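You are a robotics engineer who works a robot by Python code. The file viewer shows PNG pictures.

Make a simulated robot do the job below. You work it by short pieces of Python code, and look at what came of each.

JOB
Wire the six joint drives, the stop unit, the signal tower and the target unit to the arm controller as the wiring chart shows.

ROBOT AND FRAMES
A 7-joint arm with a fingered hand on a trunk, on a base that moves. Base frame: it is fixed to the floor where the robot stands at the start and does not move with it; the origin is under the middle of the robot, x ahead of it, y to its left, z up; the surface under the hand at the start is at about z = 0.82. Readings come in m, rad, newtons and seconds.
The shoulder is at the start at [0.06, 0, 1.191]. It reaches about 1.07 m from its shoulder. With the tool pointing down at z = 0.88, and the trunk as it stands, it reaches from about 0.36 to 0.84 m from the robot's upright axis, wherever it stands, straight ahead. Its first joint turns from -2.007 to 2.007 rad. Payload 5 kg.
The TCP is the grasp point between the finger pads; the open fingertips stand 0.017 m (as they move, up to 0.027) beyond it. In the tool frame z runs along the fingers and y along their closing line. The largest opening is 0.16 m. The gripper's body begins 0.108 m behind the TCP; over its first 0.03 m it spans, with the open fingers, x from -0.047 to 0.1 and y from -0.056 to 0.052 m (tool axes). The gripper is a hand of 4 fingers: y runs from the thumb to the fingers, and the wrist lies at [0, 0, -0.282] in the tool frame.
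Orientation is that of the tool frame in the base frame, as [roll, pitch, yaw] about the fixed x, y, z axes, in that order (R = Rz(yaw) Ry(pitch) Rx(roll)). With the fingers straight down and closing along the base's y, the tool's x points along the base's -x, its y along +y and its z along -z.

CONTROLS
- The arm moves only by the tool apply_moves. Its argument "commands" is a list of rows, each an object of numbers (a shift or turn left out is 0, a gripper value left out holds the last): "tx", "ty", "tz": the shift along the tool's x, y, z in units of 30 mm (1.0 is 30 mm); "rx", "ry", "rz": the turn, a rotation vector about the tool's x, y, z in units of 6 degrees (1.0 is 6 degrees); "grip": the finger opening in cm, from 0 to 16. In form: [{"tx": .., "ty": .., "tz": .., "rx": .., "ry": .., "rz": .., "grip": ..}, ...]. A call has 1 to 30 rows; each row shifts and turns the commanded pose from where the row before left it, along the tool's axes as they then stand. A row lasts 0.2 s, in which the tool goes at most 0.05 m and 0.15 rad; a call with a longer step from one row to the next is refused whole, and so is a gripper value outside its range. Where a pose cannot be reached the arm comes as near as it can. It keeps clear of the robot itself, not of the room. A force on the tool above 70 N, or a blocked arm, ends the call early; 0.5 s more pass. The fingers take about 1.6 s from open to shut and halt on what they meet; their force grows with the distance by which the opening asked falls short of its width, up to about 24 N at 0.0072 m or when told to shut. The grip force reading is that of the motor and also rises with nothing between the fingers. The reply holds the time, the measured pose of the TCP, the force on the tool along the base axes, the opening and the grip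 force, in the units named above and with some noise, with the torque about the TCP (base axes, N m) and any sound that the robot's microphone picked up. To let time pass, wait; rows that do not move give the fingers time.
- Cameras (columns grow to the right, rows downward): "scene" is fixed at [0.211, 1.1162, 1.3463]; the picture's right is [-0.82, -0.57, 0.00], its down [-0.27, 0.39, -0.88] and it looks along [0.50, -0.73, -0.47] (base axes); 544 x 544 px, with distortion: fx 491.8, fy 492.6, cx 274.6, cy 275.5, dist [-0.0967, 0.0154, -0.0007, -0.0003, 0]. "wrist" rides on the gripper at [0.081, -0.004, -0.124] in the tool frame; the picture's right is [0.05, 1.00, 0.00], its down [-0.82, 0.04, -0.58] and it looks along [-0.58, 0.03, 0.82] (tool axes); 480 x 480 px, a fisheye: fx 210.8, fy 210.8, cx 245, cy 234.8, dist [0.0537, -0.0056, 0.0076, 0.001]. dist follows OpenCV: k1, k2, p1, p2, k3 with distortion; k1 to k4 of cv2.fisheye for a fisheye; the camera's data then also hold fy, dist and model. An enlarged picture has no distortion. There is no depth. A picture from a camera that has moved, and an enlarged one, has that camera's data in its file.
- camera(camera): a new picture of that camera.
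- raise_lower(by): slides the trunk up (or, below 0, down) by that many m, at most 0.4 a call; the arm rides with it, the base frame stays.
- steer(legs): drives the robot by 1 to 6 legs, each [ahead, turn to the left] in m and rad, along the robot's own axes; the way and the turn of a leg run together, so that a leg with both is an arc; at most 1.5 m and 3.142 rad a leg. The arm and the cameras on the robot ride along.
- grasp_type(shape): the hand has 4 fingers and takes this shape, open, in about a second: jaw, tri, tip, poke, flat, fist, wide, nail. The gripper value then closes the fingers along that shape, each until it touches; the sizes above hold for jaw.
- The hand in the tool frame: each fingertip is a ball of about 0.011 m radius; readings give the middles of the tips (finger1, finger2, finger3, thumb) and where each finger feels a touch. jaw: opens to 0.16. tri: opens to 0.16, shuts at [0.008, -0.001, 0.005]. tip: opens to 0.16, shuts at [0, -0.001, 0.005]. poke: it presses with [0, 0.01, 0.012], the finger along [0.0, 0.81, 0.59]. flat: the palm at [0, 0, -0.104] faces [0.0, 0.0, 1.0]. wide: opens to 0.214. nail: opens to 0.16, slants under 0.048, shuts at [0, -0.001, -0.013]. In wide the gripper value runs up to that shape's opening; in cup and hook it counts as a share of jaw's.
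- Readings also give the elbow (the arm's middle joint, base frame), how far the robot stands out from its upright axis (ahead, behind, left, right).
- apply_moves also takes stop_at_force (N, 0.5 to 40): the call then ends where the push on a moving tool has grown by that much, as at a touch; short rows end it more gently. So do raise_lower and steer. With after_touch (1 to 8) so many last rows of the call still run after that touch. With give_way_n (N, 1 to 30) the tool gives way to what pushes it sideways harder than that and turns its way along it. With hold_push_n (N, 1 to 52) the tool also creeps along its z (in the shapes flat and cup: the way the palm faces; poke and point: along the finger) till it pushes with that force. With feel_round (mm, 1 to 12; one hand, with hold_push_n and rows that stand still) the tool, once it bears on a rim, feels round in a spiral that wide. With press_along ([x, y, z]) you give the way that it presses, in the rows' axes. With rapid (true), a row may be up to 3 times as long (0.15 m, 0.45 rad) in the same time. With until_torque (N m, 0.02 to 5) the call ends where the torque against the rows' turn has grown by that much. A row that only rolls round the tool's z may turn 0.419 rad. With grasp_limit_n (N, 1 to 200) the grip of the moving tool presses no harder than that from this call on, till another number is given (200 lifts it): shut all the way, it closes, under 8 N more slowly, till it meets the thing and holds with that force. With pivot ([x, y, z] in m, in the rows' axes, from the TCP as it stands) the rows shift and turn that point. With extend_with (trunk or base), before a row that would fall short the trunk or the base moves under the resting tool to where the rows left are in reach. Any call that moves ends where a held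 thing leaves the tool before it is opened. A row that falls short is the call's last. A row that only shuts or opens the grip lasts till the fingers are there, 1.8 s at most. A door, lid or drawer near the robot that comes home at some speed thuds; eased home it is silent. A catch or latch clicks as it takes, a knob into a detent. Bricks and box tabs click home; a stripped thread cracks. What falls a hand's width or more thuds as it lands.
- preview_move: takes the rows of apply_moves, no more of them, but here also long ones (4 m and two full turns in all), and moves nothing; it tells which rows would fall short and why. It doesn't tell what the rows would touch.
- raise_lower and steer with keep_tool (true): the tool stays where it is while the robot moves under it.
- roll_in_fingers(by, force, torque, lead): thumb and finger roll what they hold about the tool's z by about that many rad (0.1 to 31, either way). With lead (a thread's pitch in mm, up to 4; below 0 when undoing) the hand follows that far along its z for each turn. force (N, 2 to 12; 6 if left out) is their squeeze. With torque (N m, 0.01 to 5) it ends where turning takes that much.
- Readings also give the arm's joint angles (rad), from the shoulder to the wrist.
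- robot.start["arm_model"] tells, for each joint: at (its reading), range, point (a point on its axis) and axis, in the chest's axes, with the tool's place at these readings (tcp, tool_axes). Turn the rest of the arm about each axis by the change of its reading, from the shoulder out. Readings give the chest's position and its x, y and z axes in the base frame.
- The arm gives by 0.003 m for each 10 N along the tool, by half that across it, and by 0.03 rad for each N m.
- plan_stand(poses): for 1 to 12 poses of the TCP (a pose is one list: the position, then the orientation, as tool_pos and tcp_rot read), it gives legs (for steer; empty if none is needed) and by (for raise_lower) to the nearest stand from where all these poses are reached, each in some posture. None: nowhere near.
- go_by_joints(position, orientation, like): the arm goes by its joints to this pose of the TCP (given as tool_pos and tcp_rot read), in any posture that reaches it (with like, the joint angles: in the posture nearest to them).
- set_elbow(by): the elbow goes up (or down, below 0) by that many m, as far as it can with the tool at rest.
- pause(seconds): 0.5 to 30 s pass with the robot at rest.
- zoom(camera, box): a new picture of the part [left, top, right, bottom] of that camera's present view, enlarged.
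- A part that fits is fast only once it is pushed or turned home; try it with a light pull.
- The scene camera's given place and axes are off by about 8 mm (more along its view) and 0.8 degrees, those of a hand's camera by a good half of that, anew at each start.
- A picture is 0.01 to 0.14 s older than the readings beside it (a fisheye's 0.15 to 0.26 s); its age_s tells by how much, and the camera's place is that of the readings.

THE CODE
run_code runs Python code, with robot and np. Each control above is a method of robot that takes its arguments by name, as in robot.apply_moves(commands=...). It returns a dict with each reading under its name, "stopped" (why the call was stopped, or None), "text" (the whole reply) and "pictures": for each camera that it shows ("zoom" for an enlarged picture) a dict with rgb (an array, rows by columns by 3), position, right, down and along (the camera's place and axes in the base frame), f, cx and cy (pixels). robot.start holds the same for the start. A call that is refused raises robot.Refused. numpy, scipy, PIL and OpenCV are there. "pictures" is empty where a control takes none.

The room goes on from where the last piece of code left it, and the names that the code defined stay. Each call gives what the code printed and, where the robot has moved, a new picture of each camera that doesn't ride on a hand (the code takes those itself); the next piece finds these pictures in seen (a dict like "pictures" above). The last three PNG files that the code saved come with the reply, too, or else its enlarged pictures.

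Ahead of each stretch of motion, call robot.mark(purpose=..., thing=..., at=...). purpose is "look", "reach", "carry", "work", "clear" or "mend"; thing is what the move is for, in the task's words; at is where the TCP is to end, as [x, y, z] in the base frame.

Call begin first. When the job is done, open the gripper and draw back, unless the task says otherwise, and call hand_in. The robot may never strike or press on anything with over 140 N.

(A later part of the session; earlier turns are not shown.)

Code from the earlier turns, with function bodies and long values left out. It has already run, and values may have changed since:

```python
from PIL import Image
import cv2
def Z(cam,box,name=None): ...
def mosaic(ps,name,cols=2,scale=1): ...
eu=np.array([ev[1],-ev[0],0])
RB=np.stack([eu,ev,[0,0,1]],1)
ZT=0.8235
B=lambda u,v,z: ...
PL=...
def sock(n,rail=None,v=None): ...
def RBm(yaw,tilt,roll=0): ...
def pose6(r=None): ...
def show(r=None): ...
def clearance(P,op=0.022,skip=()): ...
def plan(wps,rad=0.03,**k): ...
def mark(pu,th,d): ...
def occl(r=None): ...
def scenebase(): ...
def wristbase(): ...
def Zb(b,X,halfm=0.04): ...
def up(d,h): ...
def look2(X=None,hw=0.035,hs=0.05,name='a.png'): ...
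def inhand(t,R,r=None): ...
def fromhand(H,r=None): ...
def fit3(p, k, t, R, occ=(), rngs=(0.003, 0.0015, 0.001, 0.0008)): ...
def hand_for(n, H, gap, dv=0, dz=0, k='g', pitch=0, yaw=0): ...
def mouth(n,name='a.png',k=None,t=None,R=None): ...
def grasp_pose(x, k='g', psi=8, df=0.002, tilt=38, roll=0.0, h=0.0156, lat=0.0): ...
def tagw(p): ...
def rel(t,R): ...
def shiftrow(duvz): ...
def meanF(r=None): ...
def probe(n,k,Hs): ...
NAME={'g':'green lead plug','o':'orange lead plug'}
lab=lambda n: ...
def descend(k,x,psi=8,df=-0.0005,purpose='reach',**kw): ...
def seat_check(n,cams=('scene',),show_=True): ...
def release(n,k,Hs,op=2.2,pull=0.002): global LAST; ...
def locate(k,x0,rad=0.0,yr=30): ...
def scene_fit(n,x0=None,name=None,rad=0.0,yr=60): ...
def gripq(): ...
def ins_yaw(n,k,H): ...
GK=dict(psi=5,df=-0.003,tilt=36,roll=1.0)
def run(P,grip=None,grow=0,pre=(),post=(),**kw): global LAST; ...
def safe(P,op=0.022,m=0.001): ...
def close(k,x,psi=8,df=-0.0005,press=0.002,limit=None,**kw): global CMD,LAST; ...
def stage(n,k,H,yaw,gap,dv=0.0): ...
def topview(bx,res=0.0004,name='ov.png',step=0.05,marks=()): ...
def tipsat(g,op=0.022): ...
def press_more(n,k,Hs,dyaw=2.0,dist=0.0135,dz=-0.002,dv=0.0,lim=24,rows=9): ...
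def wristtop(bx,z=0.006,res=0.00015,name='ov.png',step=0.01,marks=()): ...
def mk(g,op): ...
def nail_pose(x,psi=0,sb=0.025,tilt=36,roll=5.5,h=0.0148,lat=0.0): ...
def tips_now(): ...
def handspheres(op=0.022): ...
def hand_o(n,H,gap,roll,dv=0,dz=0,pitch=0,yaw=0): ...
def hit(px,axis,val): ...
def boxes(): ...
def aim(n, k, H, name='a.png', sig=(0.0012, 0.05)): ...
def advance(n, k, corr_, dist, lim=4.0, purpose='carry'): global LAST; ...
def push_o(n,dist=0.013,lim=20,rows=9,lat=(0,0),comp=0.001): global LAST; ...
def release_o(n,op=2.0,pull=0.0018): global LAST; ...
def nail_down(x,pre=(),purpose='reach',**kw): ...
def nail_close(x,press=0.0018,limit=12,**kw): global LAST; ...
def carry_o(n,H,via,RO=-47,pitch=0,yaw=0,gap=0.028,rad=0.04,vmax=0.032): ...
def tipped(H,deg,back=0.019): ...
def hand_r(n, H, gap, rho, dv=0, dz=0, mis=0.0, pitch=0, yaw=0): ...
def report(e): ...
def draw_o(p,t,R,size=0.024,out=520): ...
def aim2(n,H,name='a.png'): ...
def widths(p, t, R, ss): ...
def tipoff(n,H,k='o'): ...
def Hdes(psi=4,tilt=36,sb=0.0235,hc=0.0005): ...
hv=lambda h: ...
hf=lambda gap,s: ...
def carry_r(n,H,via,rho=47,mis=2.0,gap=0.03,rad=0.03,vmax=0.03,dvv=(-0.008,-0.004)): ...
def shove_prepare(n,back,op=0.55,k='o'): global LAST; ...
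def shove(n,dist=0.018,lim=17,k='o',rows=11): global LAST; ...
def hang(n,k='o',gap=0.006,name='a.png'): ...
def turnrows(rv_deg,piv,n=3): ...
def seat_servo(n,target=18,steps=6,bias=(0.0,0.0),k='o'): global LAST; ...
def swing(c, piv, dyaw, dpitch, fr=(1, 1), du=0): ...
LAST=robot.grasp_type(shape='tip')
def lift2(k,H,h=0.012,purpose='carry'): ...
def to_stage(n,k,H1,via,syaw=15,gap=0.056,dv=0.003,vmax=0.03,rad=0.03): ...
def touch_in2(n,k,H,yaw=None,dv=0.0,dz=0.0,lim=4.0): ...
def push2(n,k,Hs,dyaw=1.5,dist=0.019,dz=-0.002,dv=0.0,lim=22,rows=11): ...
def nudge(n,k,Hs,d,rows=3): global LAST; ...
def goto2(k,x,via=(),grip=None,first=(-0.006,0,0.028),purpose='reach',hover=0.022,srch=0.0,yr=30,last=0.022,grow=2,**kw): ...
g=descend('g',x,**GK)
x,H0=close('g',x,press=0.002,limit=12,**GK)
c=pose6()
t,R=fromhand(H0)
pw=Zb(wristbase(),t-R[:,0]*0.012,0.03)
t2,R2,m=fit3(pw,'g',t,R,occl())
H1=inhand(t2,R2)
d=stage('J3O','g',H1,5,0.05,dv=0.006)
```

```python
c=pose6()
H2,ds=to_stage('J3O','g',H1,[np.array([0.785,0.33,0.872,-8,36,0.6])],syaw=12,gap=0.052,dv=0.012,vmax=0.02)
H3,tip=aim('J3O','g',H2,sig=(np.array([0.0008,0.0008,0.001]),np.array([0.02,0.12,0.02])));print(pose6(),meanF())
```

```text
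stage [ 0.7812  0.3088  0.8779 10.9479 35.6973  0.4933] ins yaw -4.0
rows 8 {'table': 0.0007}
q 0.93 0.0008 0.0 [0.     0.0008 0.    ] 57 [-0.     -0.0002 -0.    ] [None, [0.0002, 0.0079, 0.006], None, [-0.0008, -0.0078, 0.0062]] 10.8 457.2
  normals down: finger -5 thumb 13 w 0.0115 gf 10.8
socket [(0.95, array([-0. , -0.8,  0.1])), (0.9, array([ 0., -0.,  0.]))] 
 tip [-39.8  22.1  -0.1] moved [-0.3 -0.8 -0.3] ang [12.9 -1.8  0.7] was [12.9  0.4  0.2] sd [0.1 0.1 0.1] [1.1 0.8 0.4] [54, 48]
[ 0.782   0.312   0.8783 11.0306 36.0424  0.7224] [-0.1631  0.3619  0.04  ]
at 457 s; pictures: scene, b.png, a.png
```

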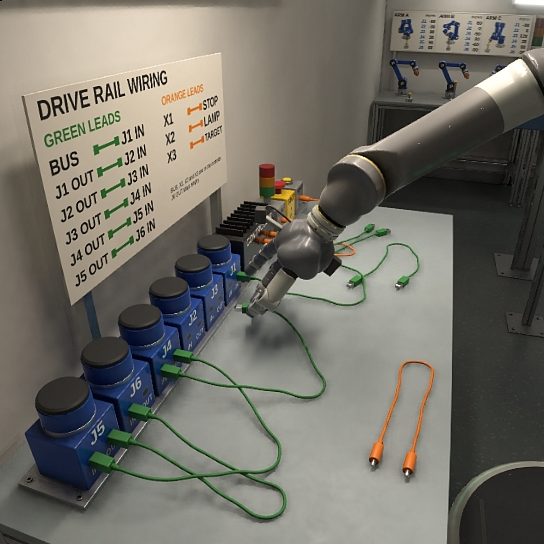

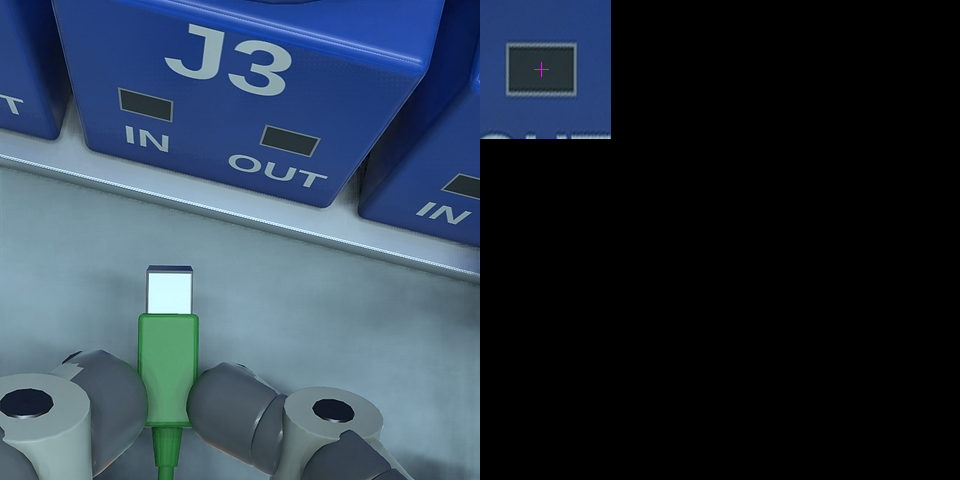

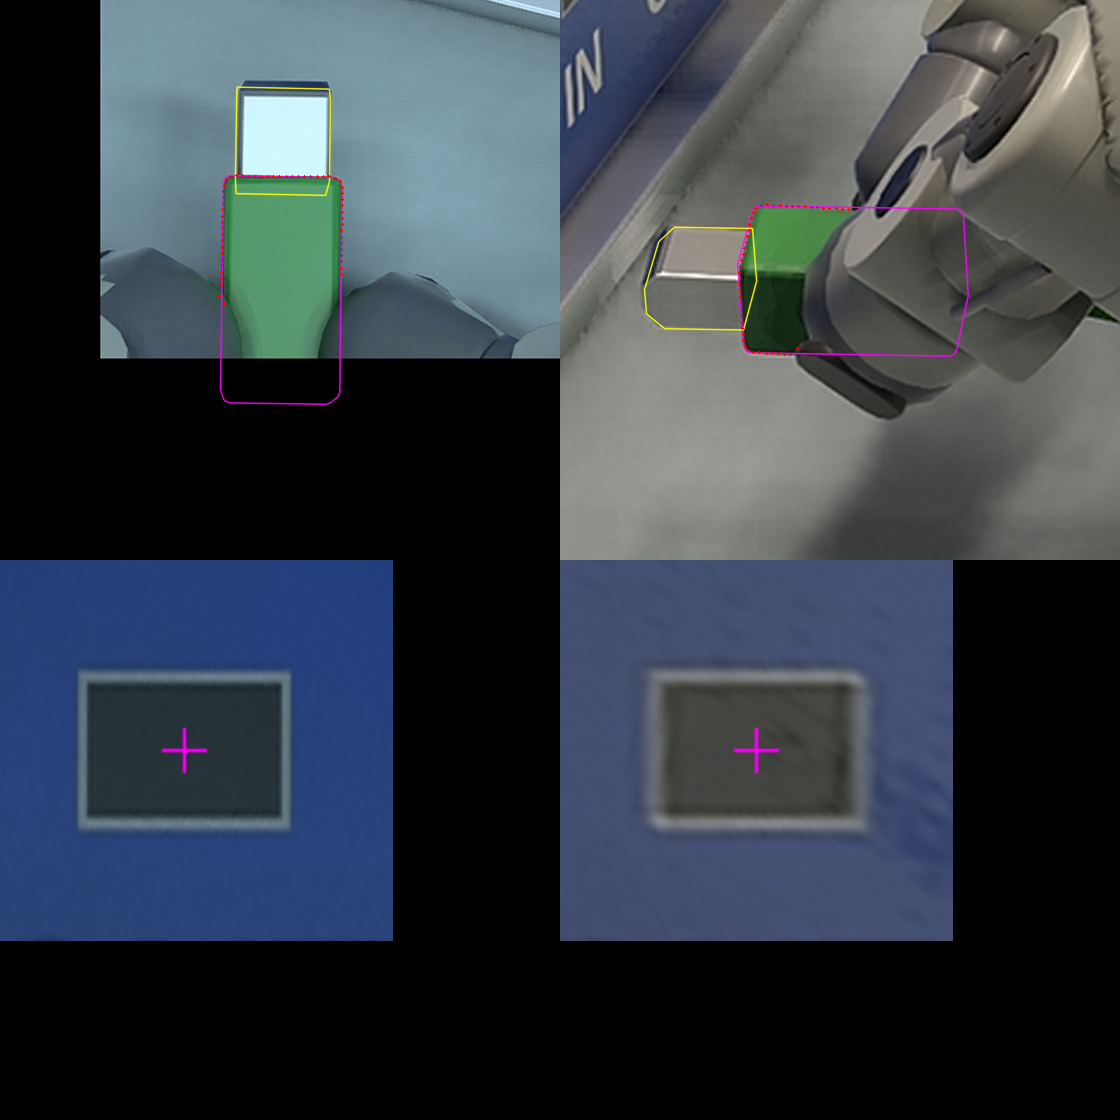

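```python
Hs=touch_in2('J3O','g',H3,yaw=-3.0)
```

```text
12 {'drives': 0.0077, 'cyl': 0.0127} yaw -3.0
[0.8205 0.3006 0.8748] F [-1.1  0.   0.2] gf 10.4 w 0.0105 slip [-0.  0.  0.] gap 12.6 ['mean force: [-1.09, -0.3, 0.15]', 'torque: [0.01, -0.01, -0.01]', 'touch: [-, [0.0003, 0.0066, 0.0066], -, [-0.0016, -0.0077, 0.006]]', 'a touch in row 10; it went on from row 13']
  normals down: finger -0 thumb 13 w 0.0105 gf 10.4
[-0.2  0.8 -2.7] 460.8
at 461 s; pictures: scene, b.png
```

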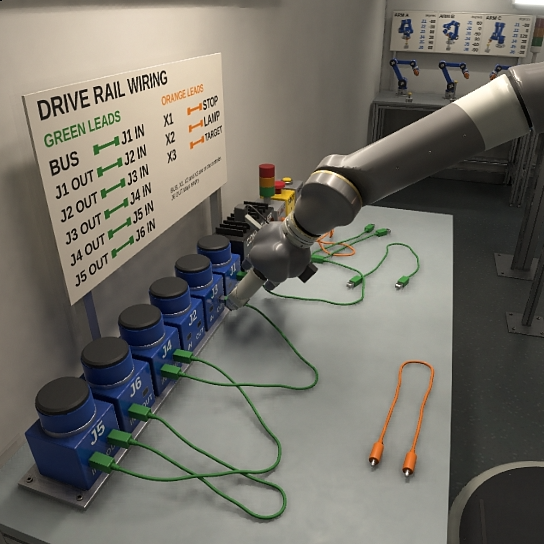

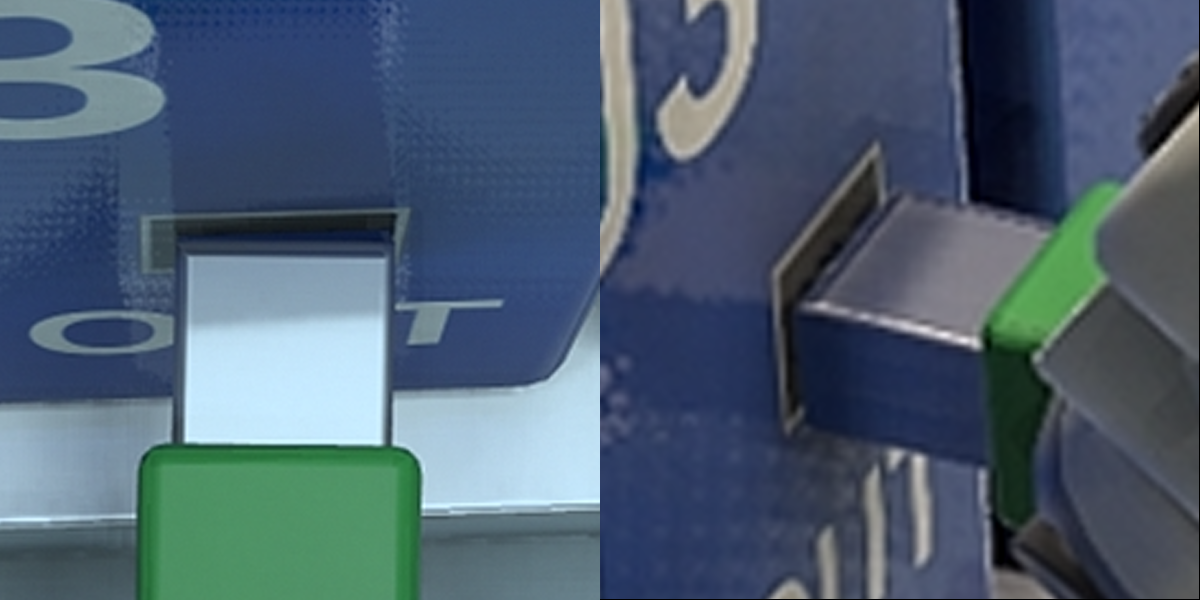

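```python
H4,tip=aim('J3O','g',Hs,sig=(np.array([0.0008,0.0008,0.001]),np.array([0.02,0.08,0.02])));print(pose6())
```

```text
socket [(0.66, array([-0.3, -1. , -0. ])), (0.44, array([ 0.2, -3.7,  5.5]))] 
 tip [-0.6  0.1 -0.3] moved [-0.5 -0.8  2. ] ang [-2.8  1.7 -0. ] was [-3.  -0.4 -0.4] sd [0.1 0.1 0.2] [1.1 1.  0.4] [54, 29]
[ 0.8205  0.3006  0.8748 -4.8281 37.4149 -0.3455]
at 461 s; pictures: a.png
```

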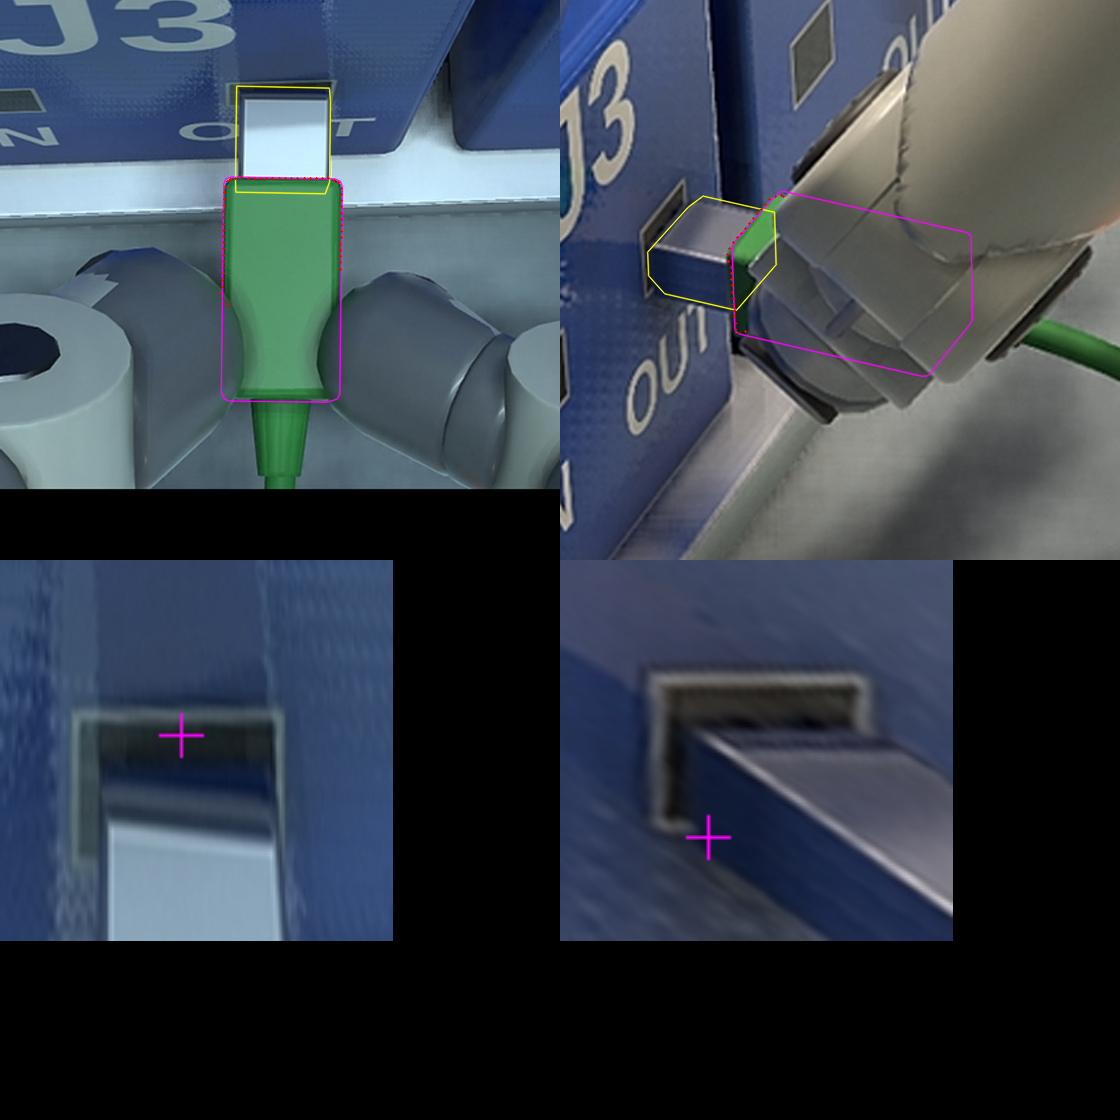

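```python
def retouch(n,k,Hs,dv,dz,back=0.0007,lim=4.0):
    global LAST
    rows=[shiftrow([-back,dv/2,dz/2]),shiftrow([0,dv/2,dz/2])]+[shiftrow([0.0012,0,0])]*7+[{'tx':0}]*2
    mark('carry',NAME[k]+' to '+lab(n),pose6()+[0.0027,dv,dz,0,0,0]);u0=pose6()[0]
    LAST=robot.apply_moves(commands=rows,stop_at_force=lim,after_touch=2);print('went %.1f'%((pose6()[0]-u0)*1e3));probe(n,k,Hs);gripq();mouth(n,'b.png')
retouch('J3O','g',Hs,0.0006,0.0014)
```

```text
went 1.6
[0.8221 0.2987 0.8777] F [-1.8  0.5 -0.3] gf 16.0 w 0.01 slip [-0.1  0.6  0. ] gap 11.0 ['mean force: [-1.84, -0.07, -0.3]', 'torque: [0.0, 0.04, -0.04]', 'touch: [-, [-0.0016, 0.0065, 0.0053], -, [-0.0014, -0.0086, 0.007]]', 'a touch in row 7; it went on from row 10']
  normals down: finger 0 thumb 18 w 0.01 gf 16.0
at 463 s; pictures: scene, b.png
```

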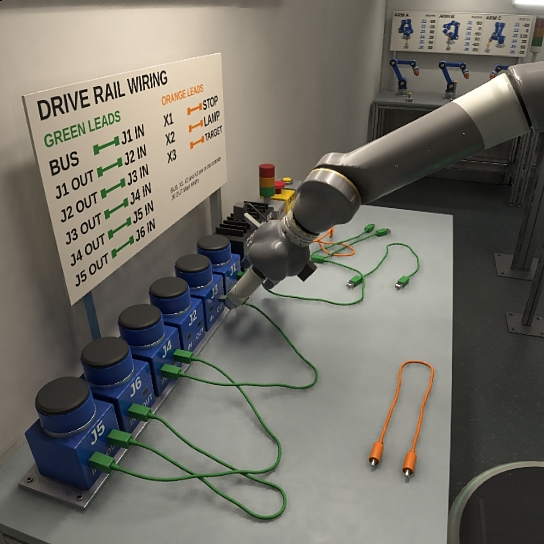

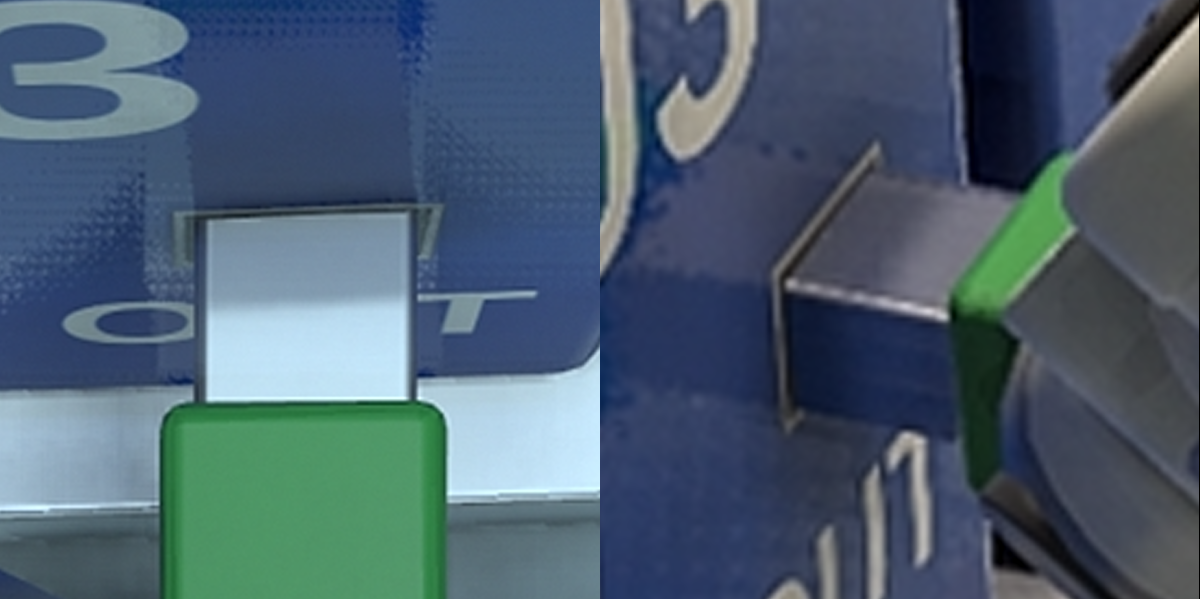

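```python
Hs=inhand(*fit3(Zb(wristbase(),fromhand(Hs)[0]-eu*0.006,0.036),'g',*fromhand(Hs),occl())[:2])
push2('J3O','g',Hs,dyaw=0.7,dv=-0.001,dz=-0.0015,dist=0.02,lim=24)
```

```text
[0.8337 0.2991 0.8779] F [-24.1   3.7   2. ] gf 23.9 w 0.0102 slip [-1.   0.1 -0. ] gap 0.5 ['mean force: [-24.12, -3.31, 2.0]', 'torque: [0.16, 0.04, -0.92]', 'touch: [[0.037, 0.099, 0.011], [-0.0011, 0.0072, 0.0056], -, [-0.0015, -0.0084, 0.0056]]', 'heard: snap']
  normals down: finger -1 thumb 19 w 0.0102 gf 23.9
at 466 s; pictures: scene, b.png
```

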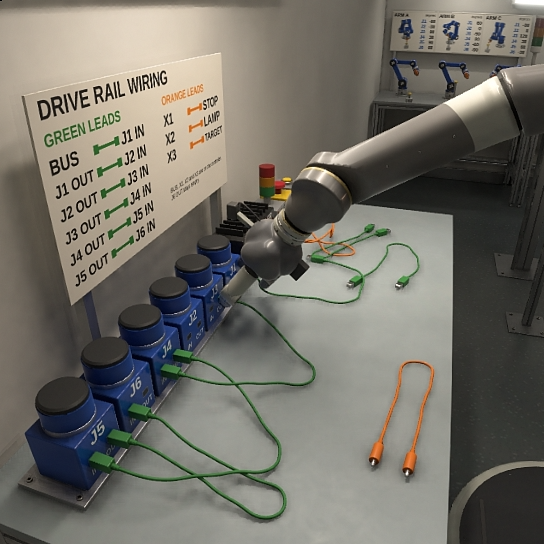

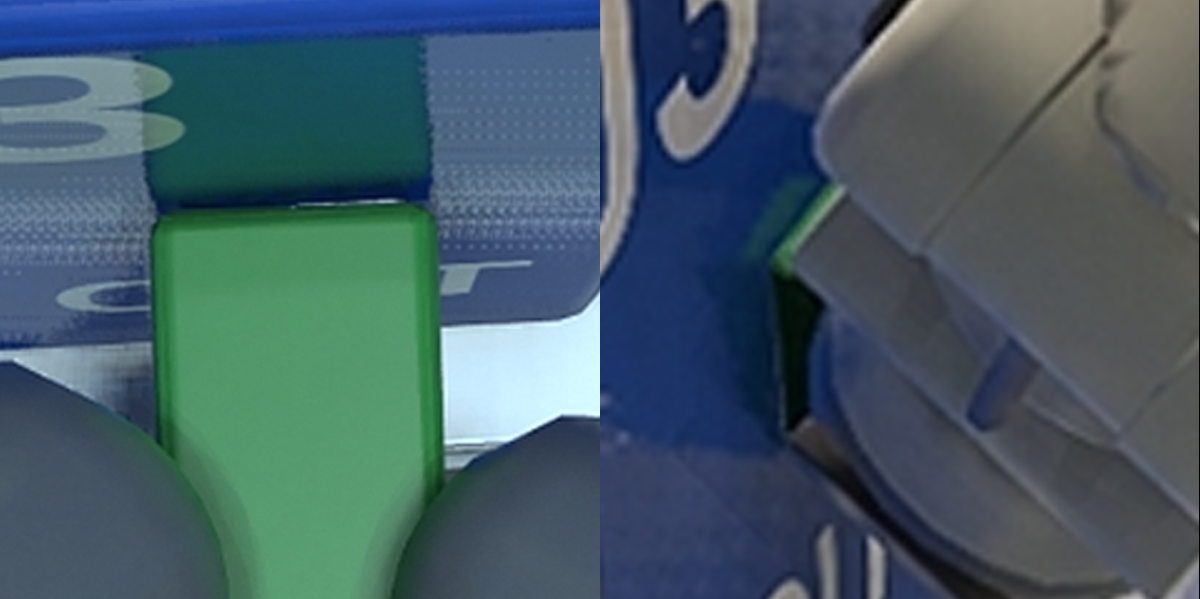

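```python
Hs=inhand(sock('J3O'),RB)
release('J3O','g',Hs);show()
topview((0.45,0.87,-0.32,0.40),res=0.00055,name='ov.png')
Image.fromarray(wristbase()['rgb']).resize((900,900)).save('a.png')
```

```text
[0.8328 0.298  0.878 ] F [ 1.3  5.6 -1. ] gf 23.3 w 0.0096 slip [0.3 0.7 0. ] gap 0.5 ['torque: [0.17, -0.06, -0.55]', 'touch: [[0.0366, 0.0982, 0.0116], [-0.0007, 0.0073, 0.0058], -, [-0.0008, -0.0083, 0.0074]]']
t 468.9 pose [ 0.8318  0.2988  0.878  -5.848  37.758   0.1174] F(uvz) [-0.2  0.4  0.7] w 0.0233 gf 0.1 stop None
  q [-0.447, 0.478, -0.414, 1.681, -0.061, 0.435, 1.703] tips [[0.0297, 0.1241, -0.0151], [0.0007, 0.0224, 0.0059], [-0.0298, 0.1247, -0.0147], [-0.0001, -0.0241, 0.0041]]
  mean force: [0.25, 0.45, 0.29] | torque: [0.0, 0.04, -0.02] | joints allow a turn about the tool's z of: [2.443, -5.411]
at 469 s; pictures: scene, b.png, ov.png, a.png
```

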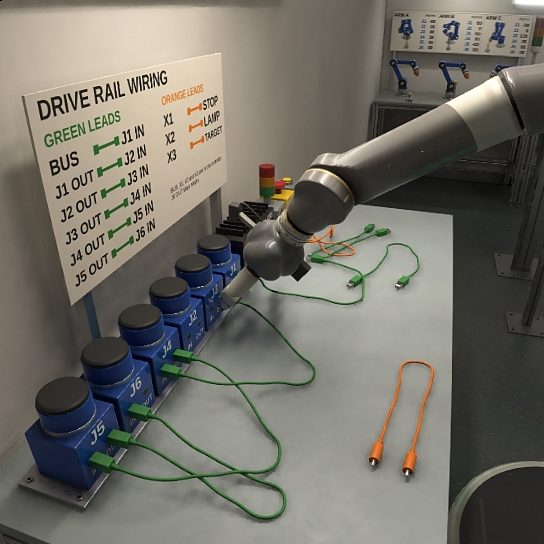

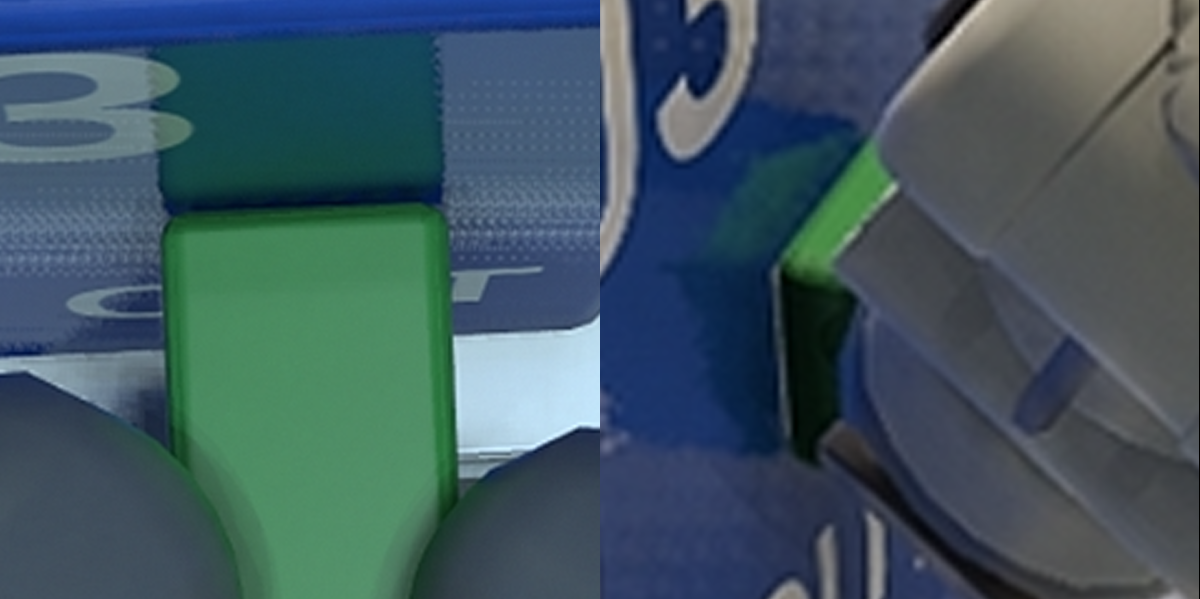

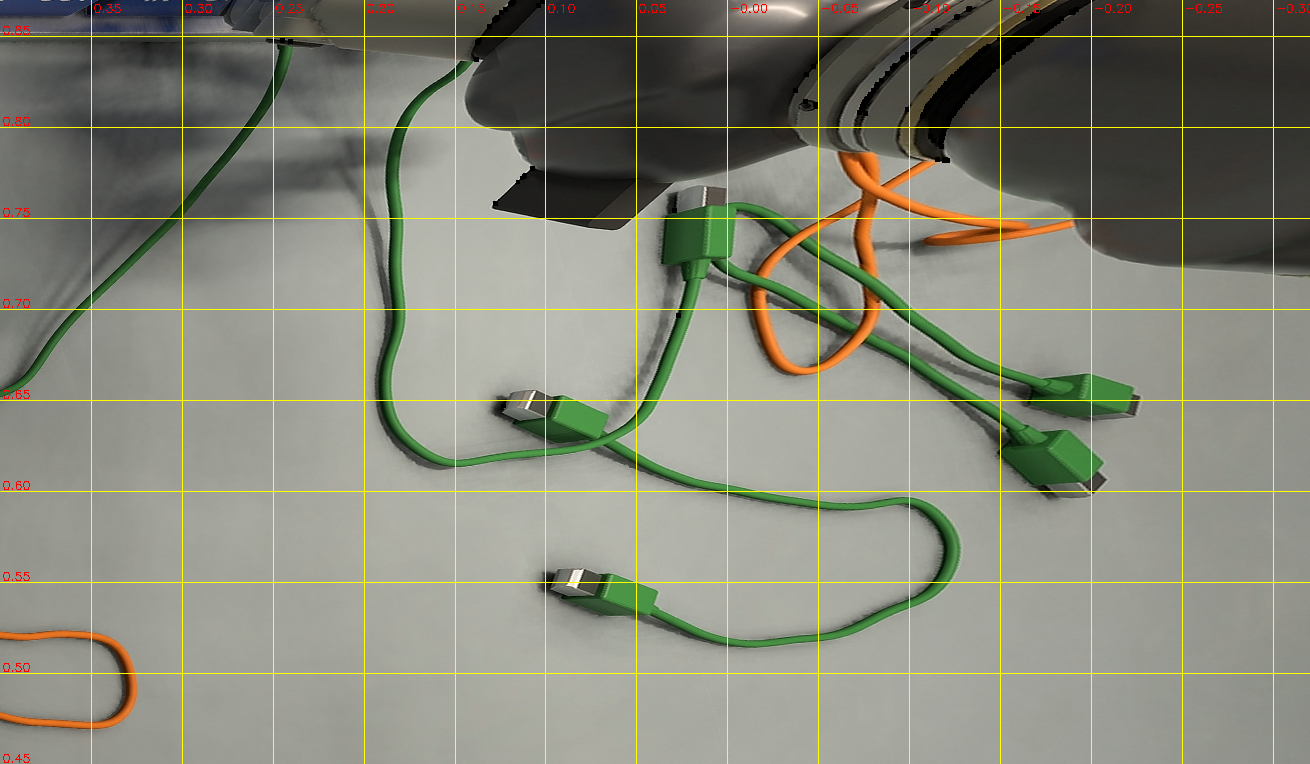

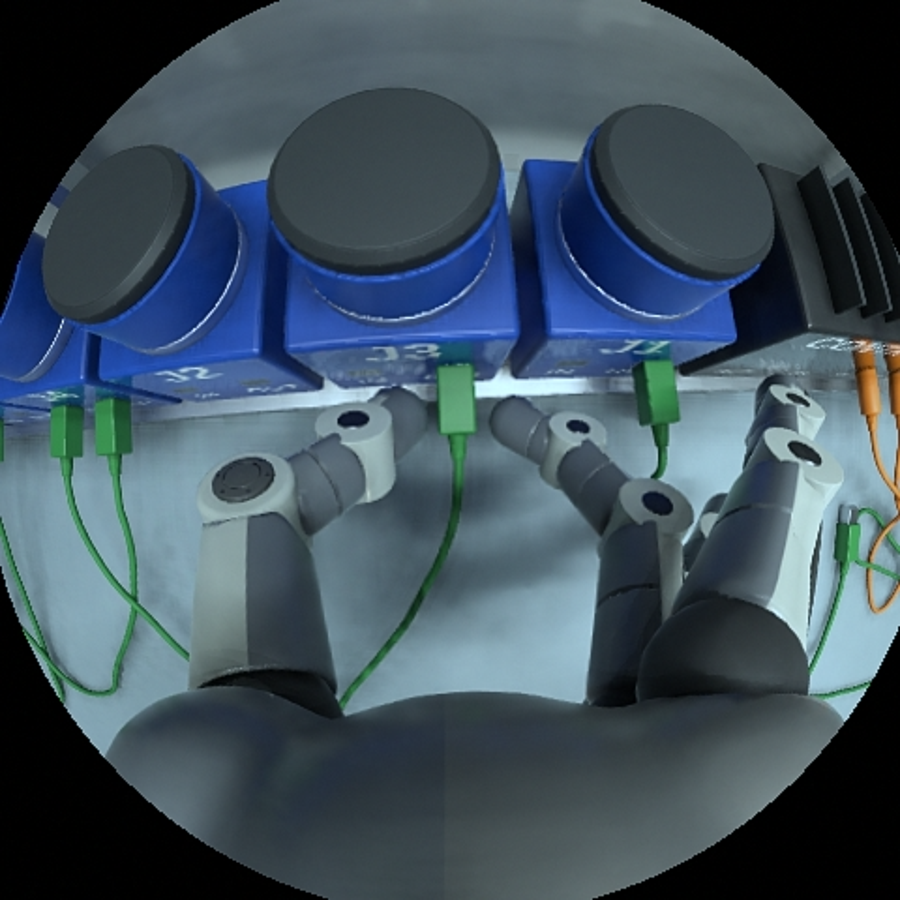

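```python
sb=scenebase()
p1=Zb(sb,B(0.74,0.0,ZT+0.007),0.05);p2=Zb(sb,B(0.635,0.09,ZT+0.007),0.05)
wb=wristbase();p3=Zb(wb,B(0.74,0.0,ZT+0.007),0.06)
mosaic([cv2.resize(p['rgb'],(640,640),interpolation=cv2.INTER_CUBIC) for p in(p1,p2,p3)],'a.png',cols=3)
for n_,x0 in(('G5a',[0.752,0.017,-5.]),('G4a',[0.645,0.10,72.]),('G4b',[0.547,0.078,75.]),('G6a',[0.645,-0.20,-118.]),('G6b',[0.60,-0.17,-150.])):
    try: PL[n_]=scene_fit(n_,np.array(x0),name=n_+'.png',rad=0.012,yr=25)
    except Exception as e: print(n_,e)
mosaic([np.array(Image.open(n_+'.png')) for n_ in('G5a','G4a','G4b','G6a','G6b')],'b.png',cols=3)
```

```text
search [  0.755    0.0065 -18.    ] 0.79
G5a scene [ 0.7543  0.0147 -5.1837] rms 0.19 88 of 114 was [ 0.748   0.0226 38.4194]
search [ 0.6435  0.1    65.    ] 0.88
G4a scene [ 0.6449  0.1045 66.1447] rms 0.16 64 of 105 was [ 0.5883  0.0628 71.6433]
search [ 0.547  0.075 68.   ] 0.93
G4b scene [ 0.5479  0.0779 69.3252] rms 0.14 60 of 102 was [ 0.5467  0.0759 77.8058]
search [   0.642   -0.203 -119.   ] 0.77
G6a scene [   0.6486   -0.207  -106.5341] rms 0.29 75 of 90 was [   0.6519   -0.2438 -124.7814]
search [   0.606    -0.1805 -139.    ] 0.83
G6b scene [   0.6091   -0.1876 -132.7919] rms 0.18 86 of 101 was [   0.6151   -0.2193 -123.5619]
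at 469 s; pictures: G6a.png, G6b.png, b.png
```

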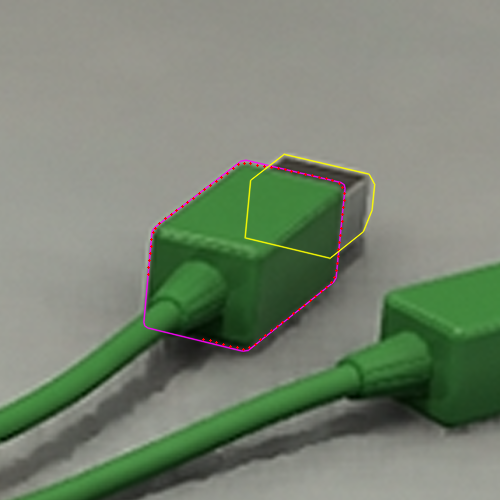

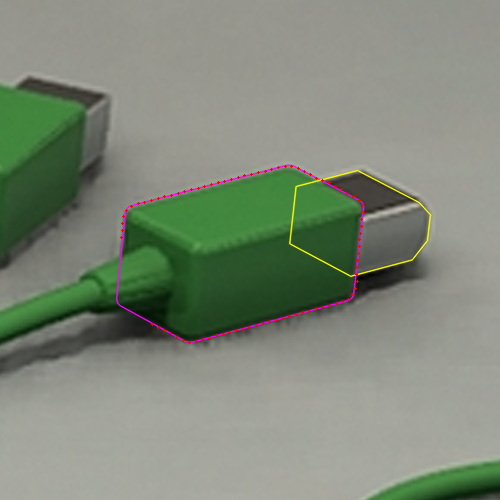

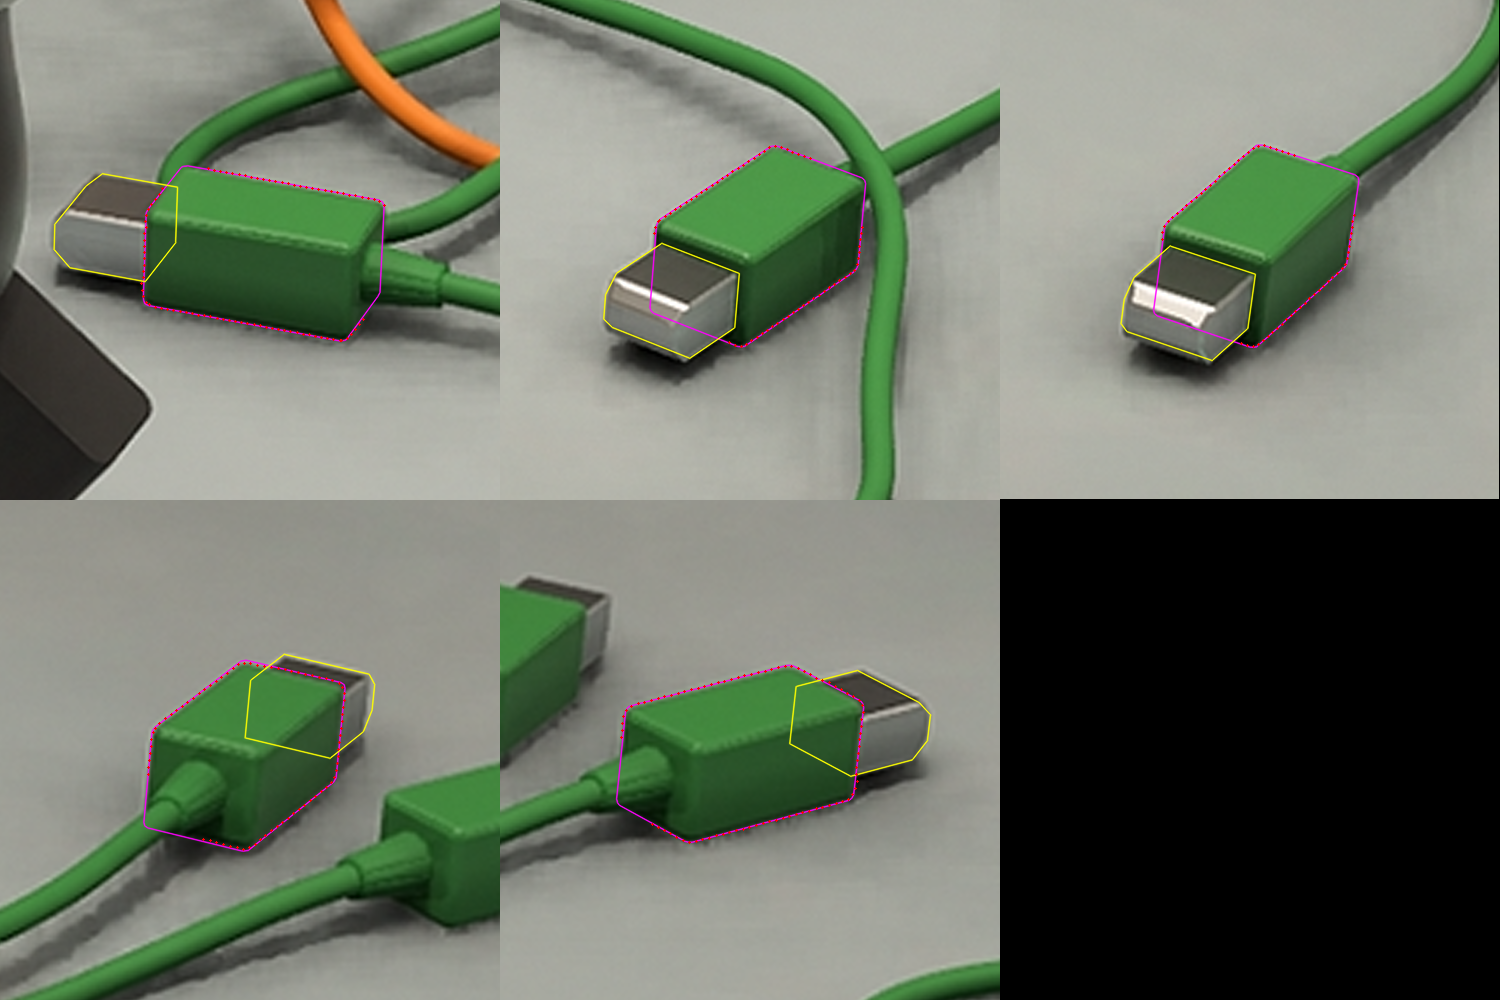

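View a.png

```text
The path a.png is not an absolute path, it should start with `/`. Maybe you meant /a.png?
```

```python
import os;print(os.getcwd())
p1=Z('scene',[290,200,400,310]);p3=Zb(wristbase(),B(0.74,0.0,ZT+0.007),0.08)
mosaic([cv2.resize(p['rgb'],(800,800),interpolation=cv2.INTER_CUBIC) for p in(p1,p3)],'a.png',cols=2)
```

```text
/workdir/runs/start0
at 469 s; pictures: a.png
```

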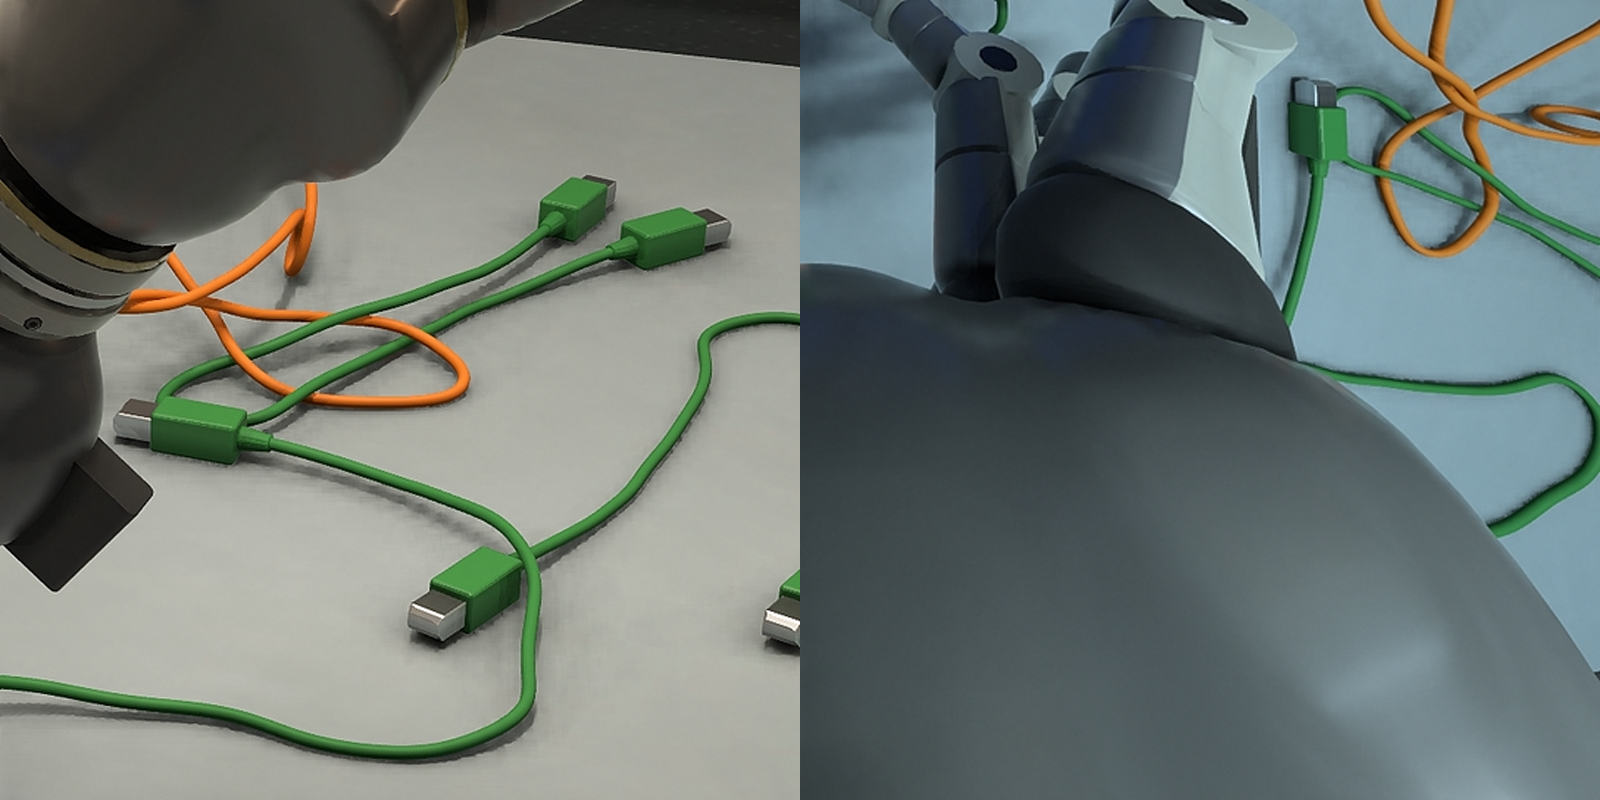

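```python
ims=[Z('scene',b)['rgb'] for b in ([190,440,280,530],[195,335,285,425],[290,205,380,295],[280,190,370,280])]
mosaic([cv2.resize(i,(760,760),interpolation=cv2.INTER_CUBIC) for i in ims],'a.png',cols=2)
p3=Zb(wristbase(),B(0.72,-0.05,ZT+0.007),0.04);Image.fromarray(cv2.resize(p3['rgb'],(900,900),interpolation=cv2.INTER_CUBIC)).save('b.png')
```

```text
at 469 s; pictures: a.png, b.png
```

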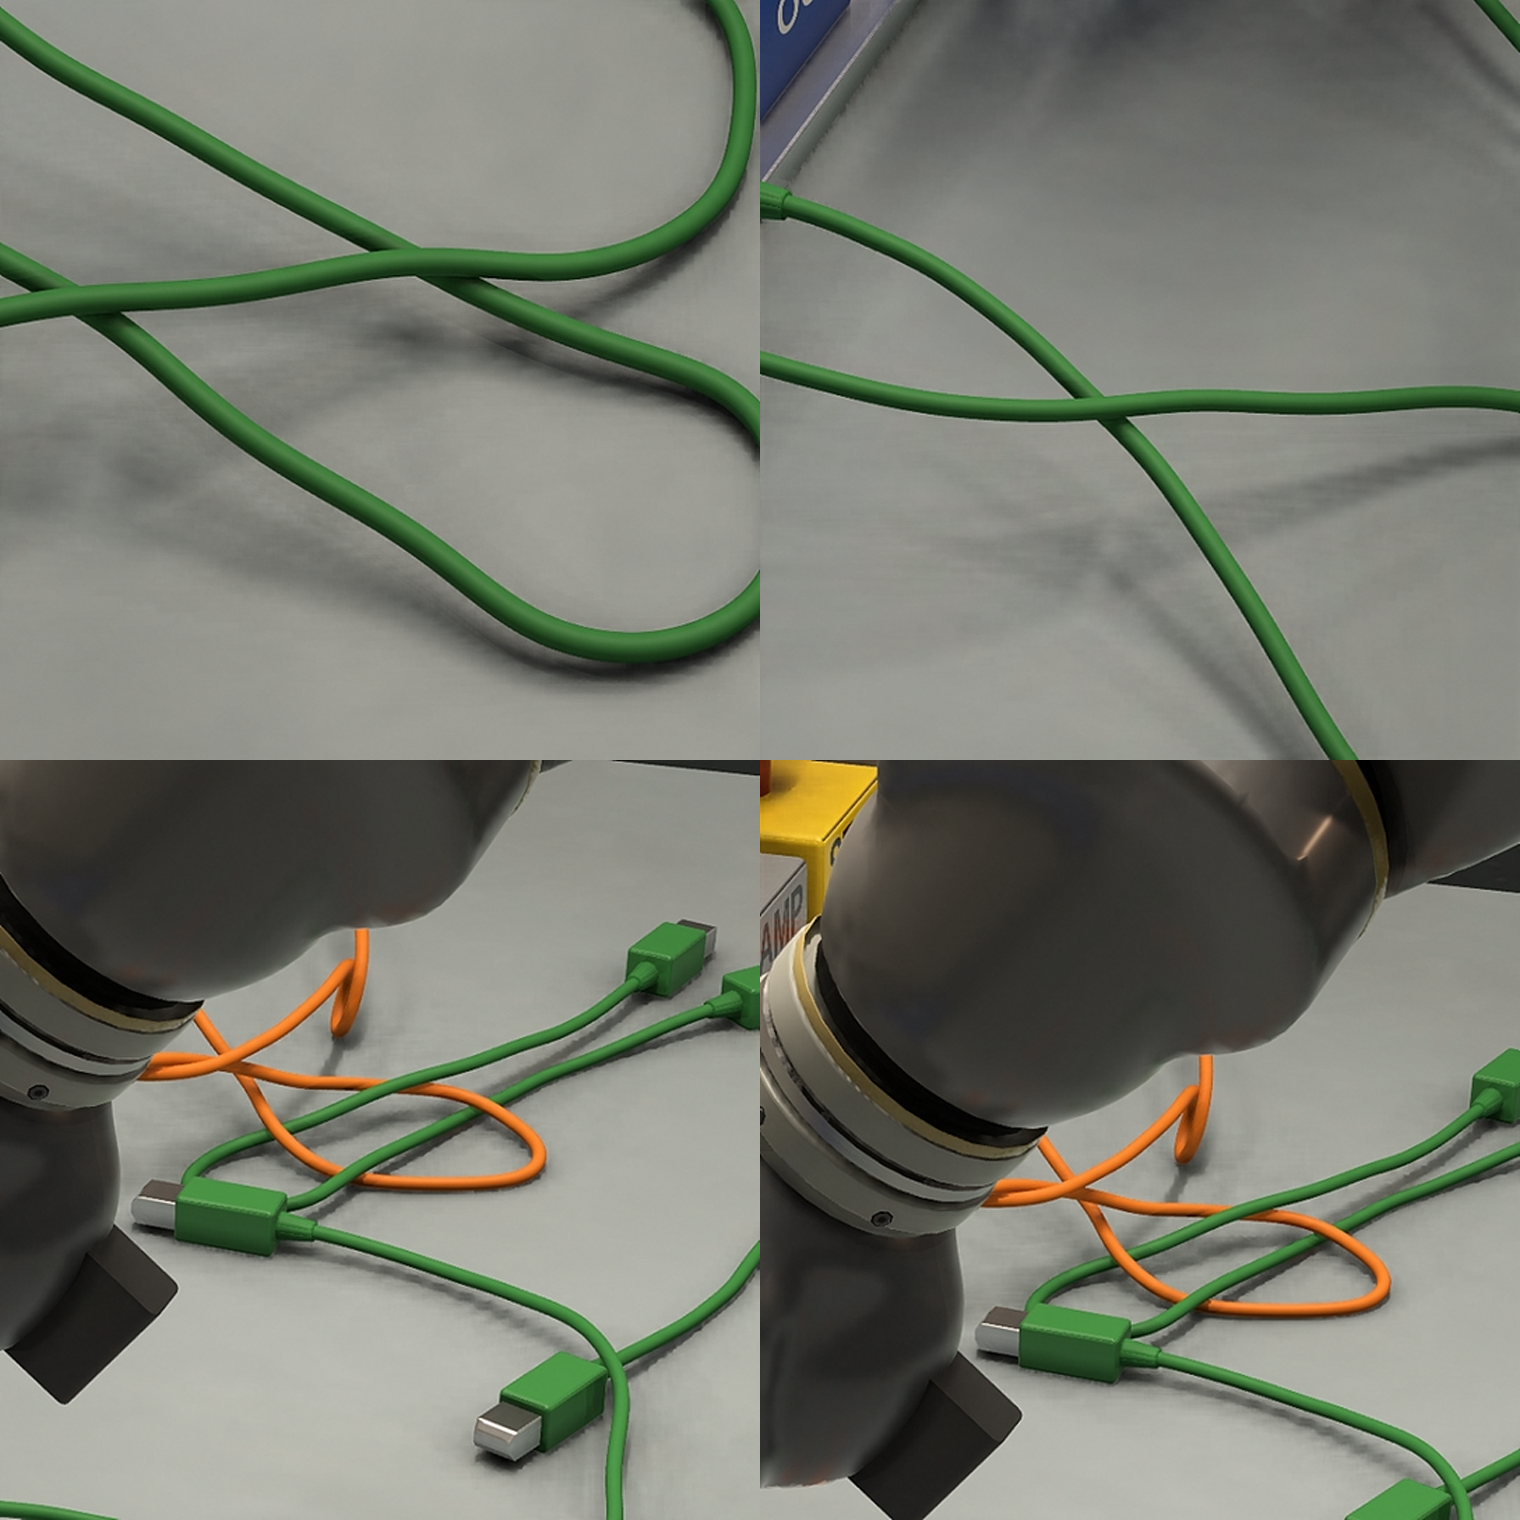

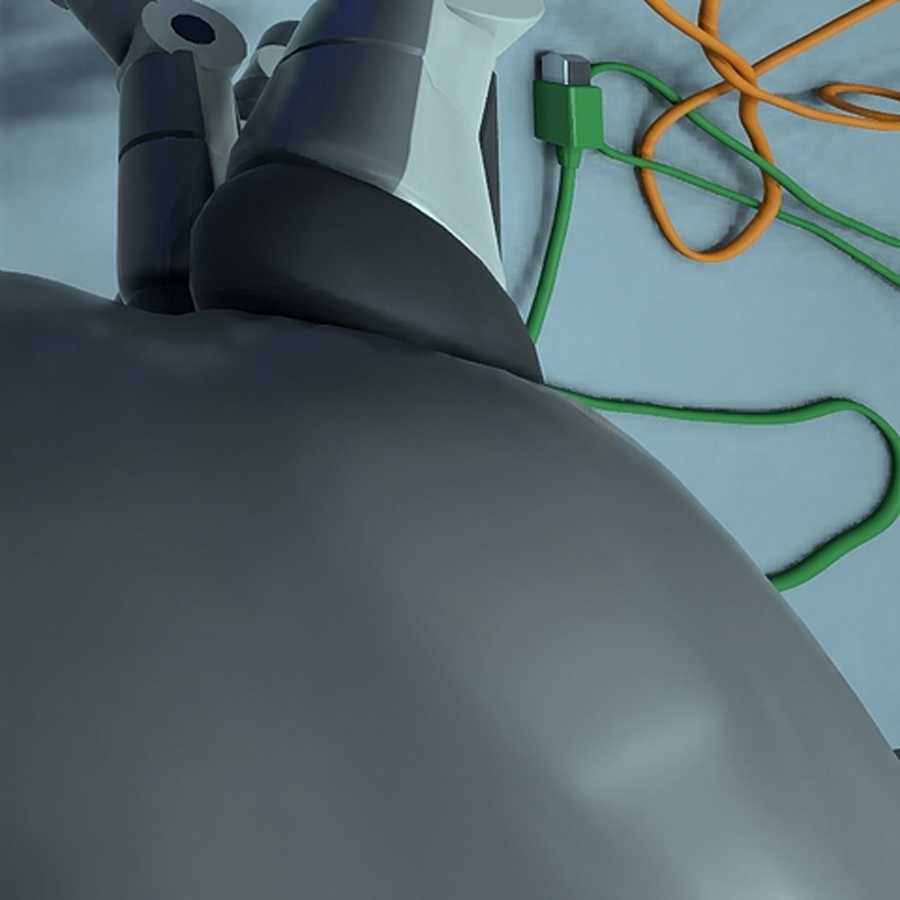

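```python
def cord_pose(uv,yaw,tilt=5,roll=-10,h=0.0148):
    Rh=RB.T@RBm(yaw,tilt,roll);C=Rh@np.array([0,-0.0018,-0.0133]);Th=Rh@np.array([0,-0.021,-0.0138])
    p=np.r_[uv,0]-C;p[2]=ZT+h-Th[2];return np.r_[p,yaw,tilt,roll]
c=pose6();w2=np.array([0.765,0.235,0.93,-10,26,-3])
P=safe(plan([c+[-0.008,0,0.03,0,0,0],w2],rad=0.02,vmax=0.035),0.024)
mark('clear','green lead plug in J3 OUT',w2);run(P)
LAST=robot.grasp_type(shape='nail')
g=cord_pose([0.685,0.031],-20);hov=up(g,0.035)
P=safe(plan([up(g,0.075)+[0.01,0.04,0,0,3,0],hov],rad=0.03),0.02)
mark('reach','cord of the J1 OUT lead',hov);run(P,grip=1.8,post=[{'tx':0}]);show()
Image.fromarray(seat_check('J3O')).save('b.png')
wristtop((0.60,0.78,-0.10,0.14),z=0.009,res=0.00025,marks=[[0.685,0.031,0.003]])
look2(X=B(0.68,0.035,ZT+0.02),hw=0.06,hs=0.06)
```

```text
rows 6 {'drives': 0.0119, 'cyl': 0.0169, 'ctl': 0.0167}
rows 8 {}
t 473.8 pose [  0.6857   0.0235   0.8623 -20.2191   5.0604  -9.9081] F(uvz) [ 1.2 -0.6  0.2] w 0.0369 gf 0.0 stop None
  q [-0.105, 0.531, -0.546, 1.532, -0.244, 1.246, 1.201] tips [[0.0295, 0.1247, -0.0147], [-0.0007, 0.0206, -0.0117], [-0.0298, 0.1247, -0.0147], [0.0004, -0.0319, -0.0148]]
  torque: [-0.03, -0.01, -0.02] | joints allow a turn about the tool's z of: [3.316, -4.538]
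J3O seat: front [-0.4 -0.1 -0. ] ang [-0.9  1.7  2.7] sd 0.28 [99]
at 474 s; pictures: scene, b.png, ov.png, a.png
```

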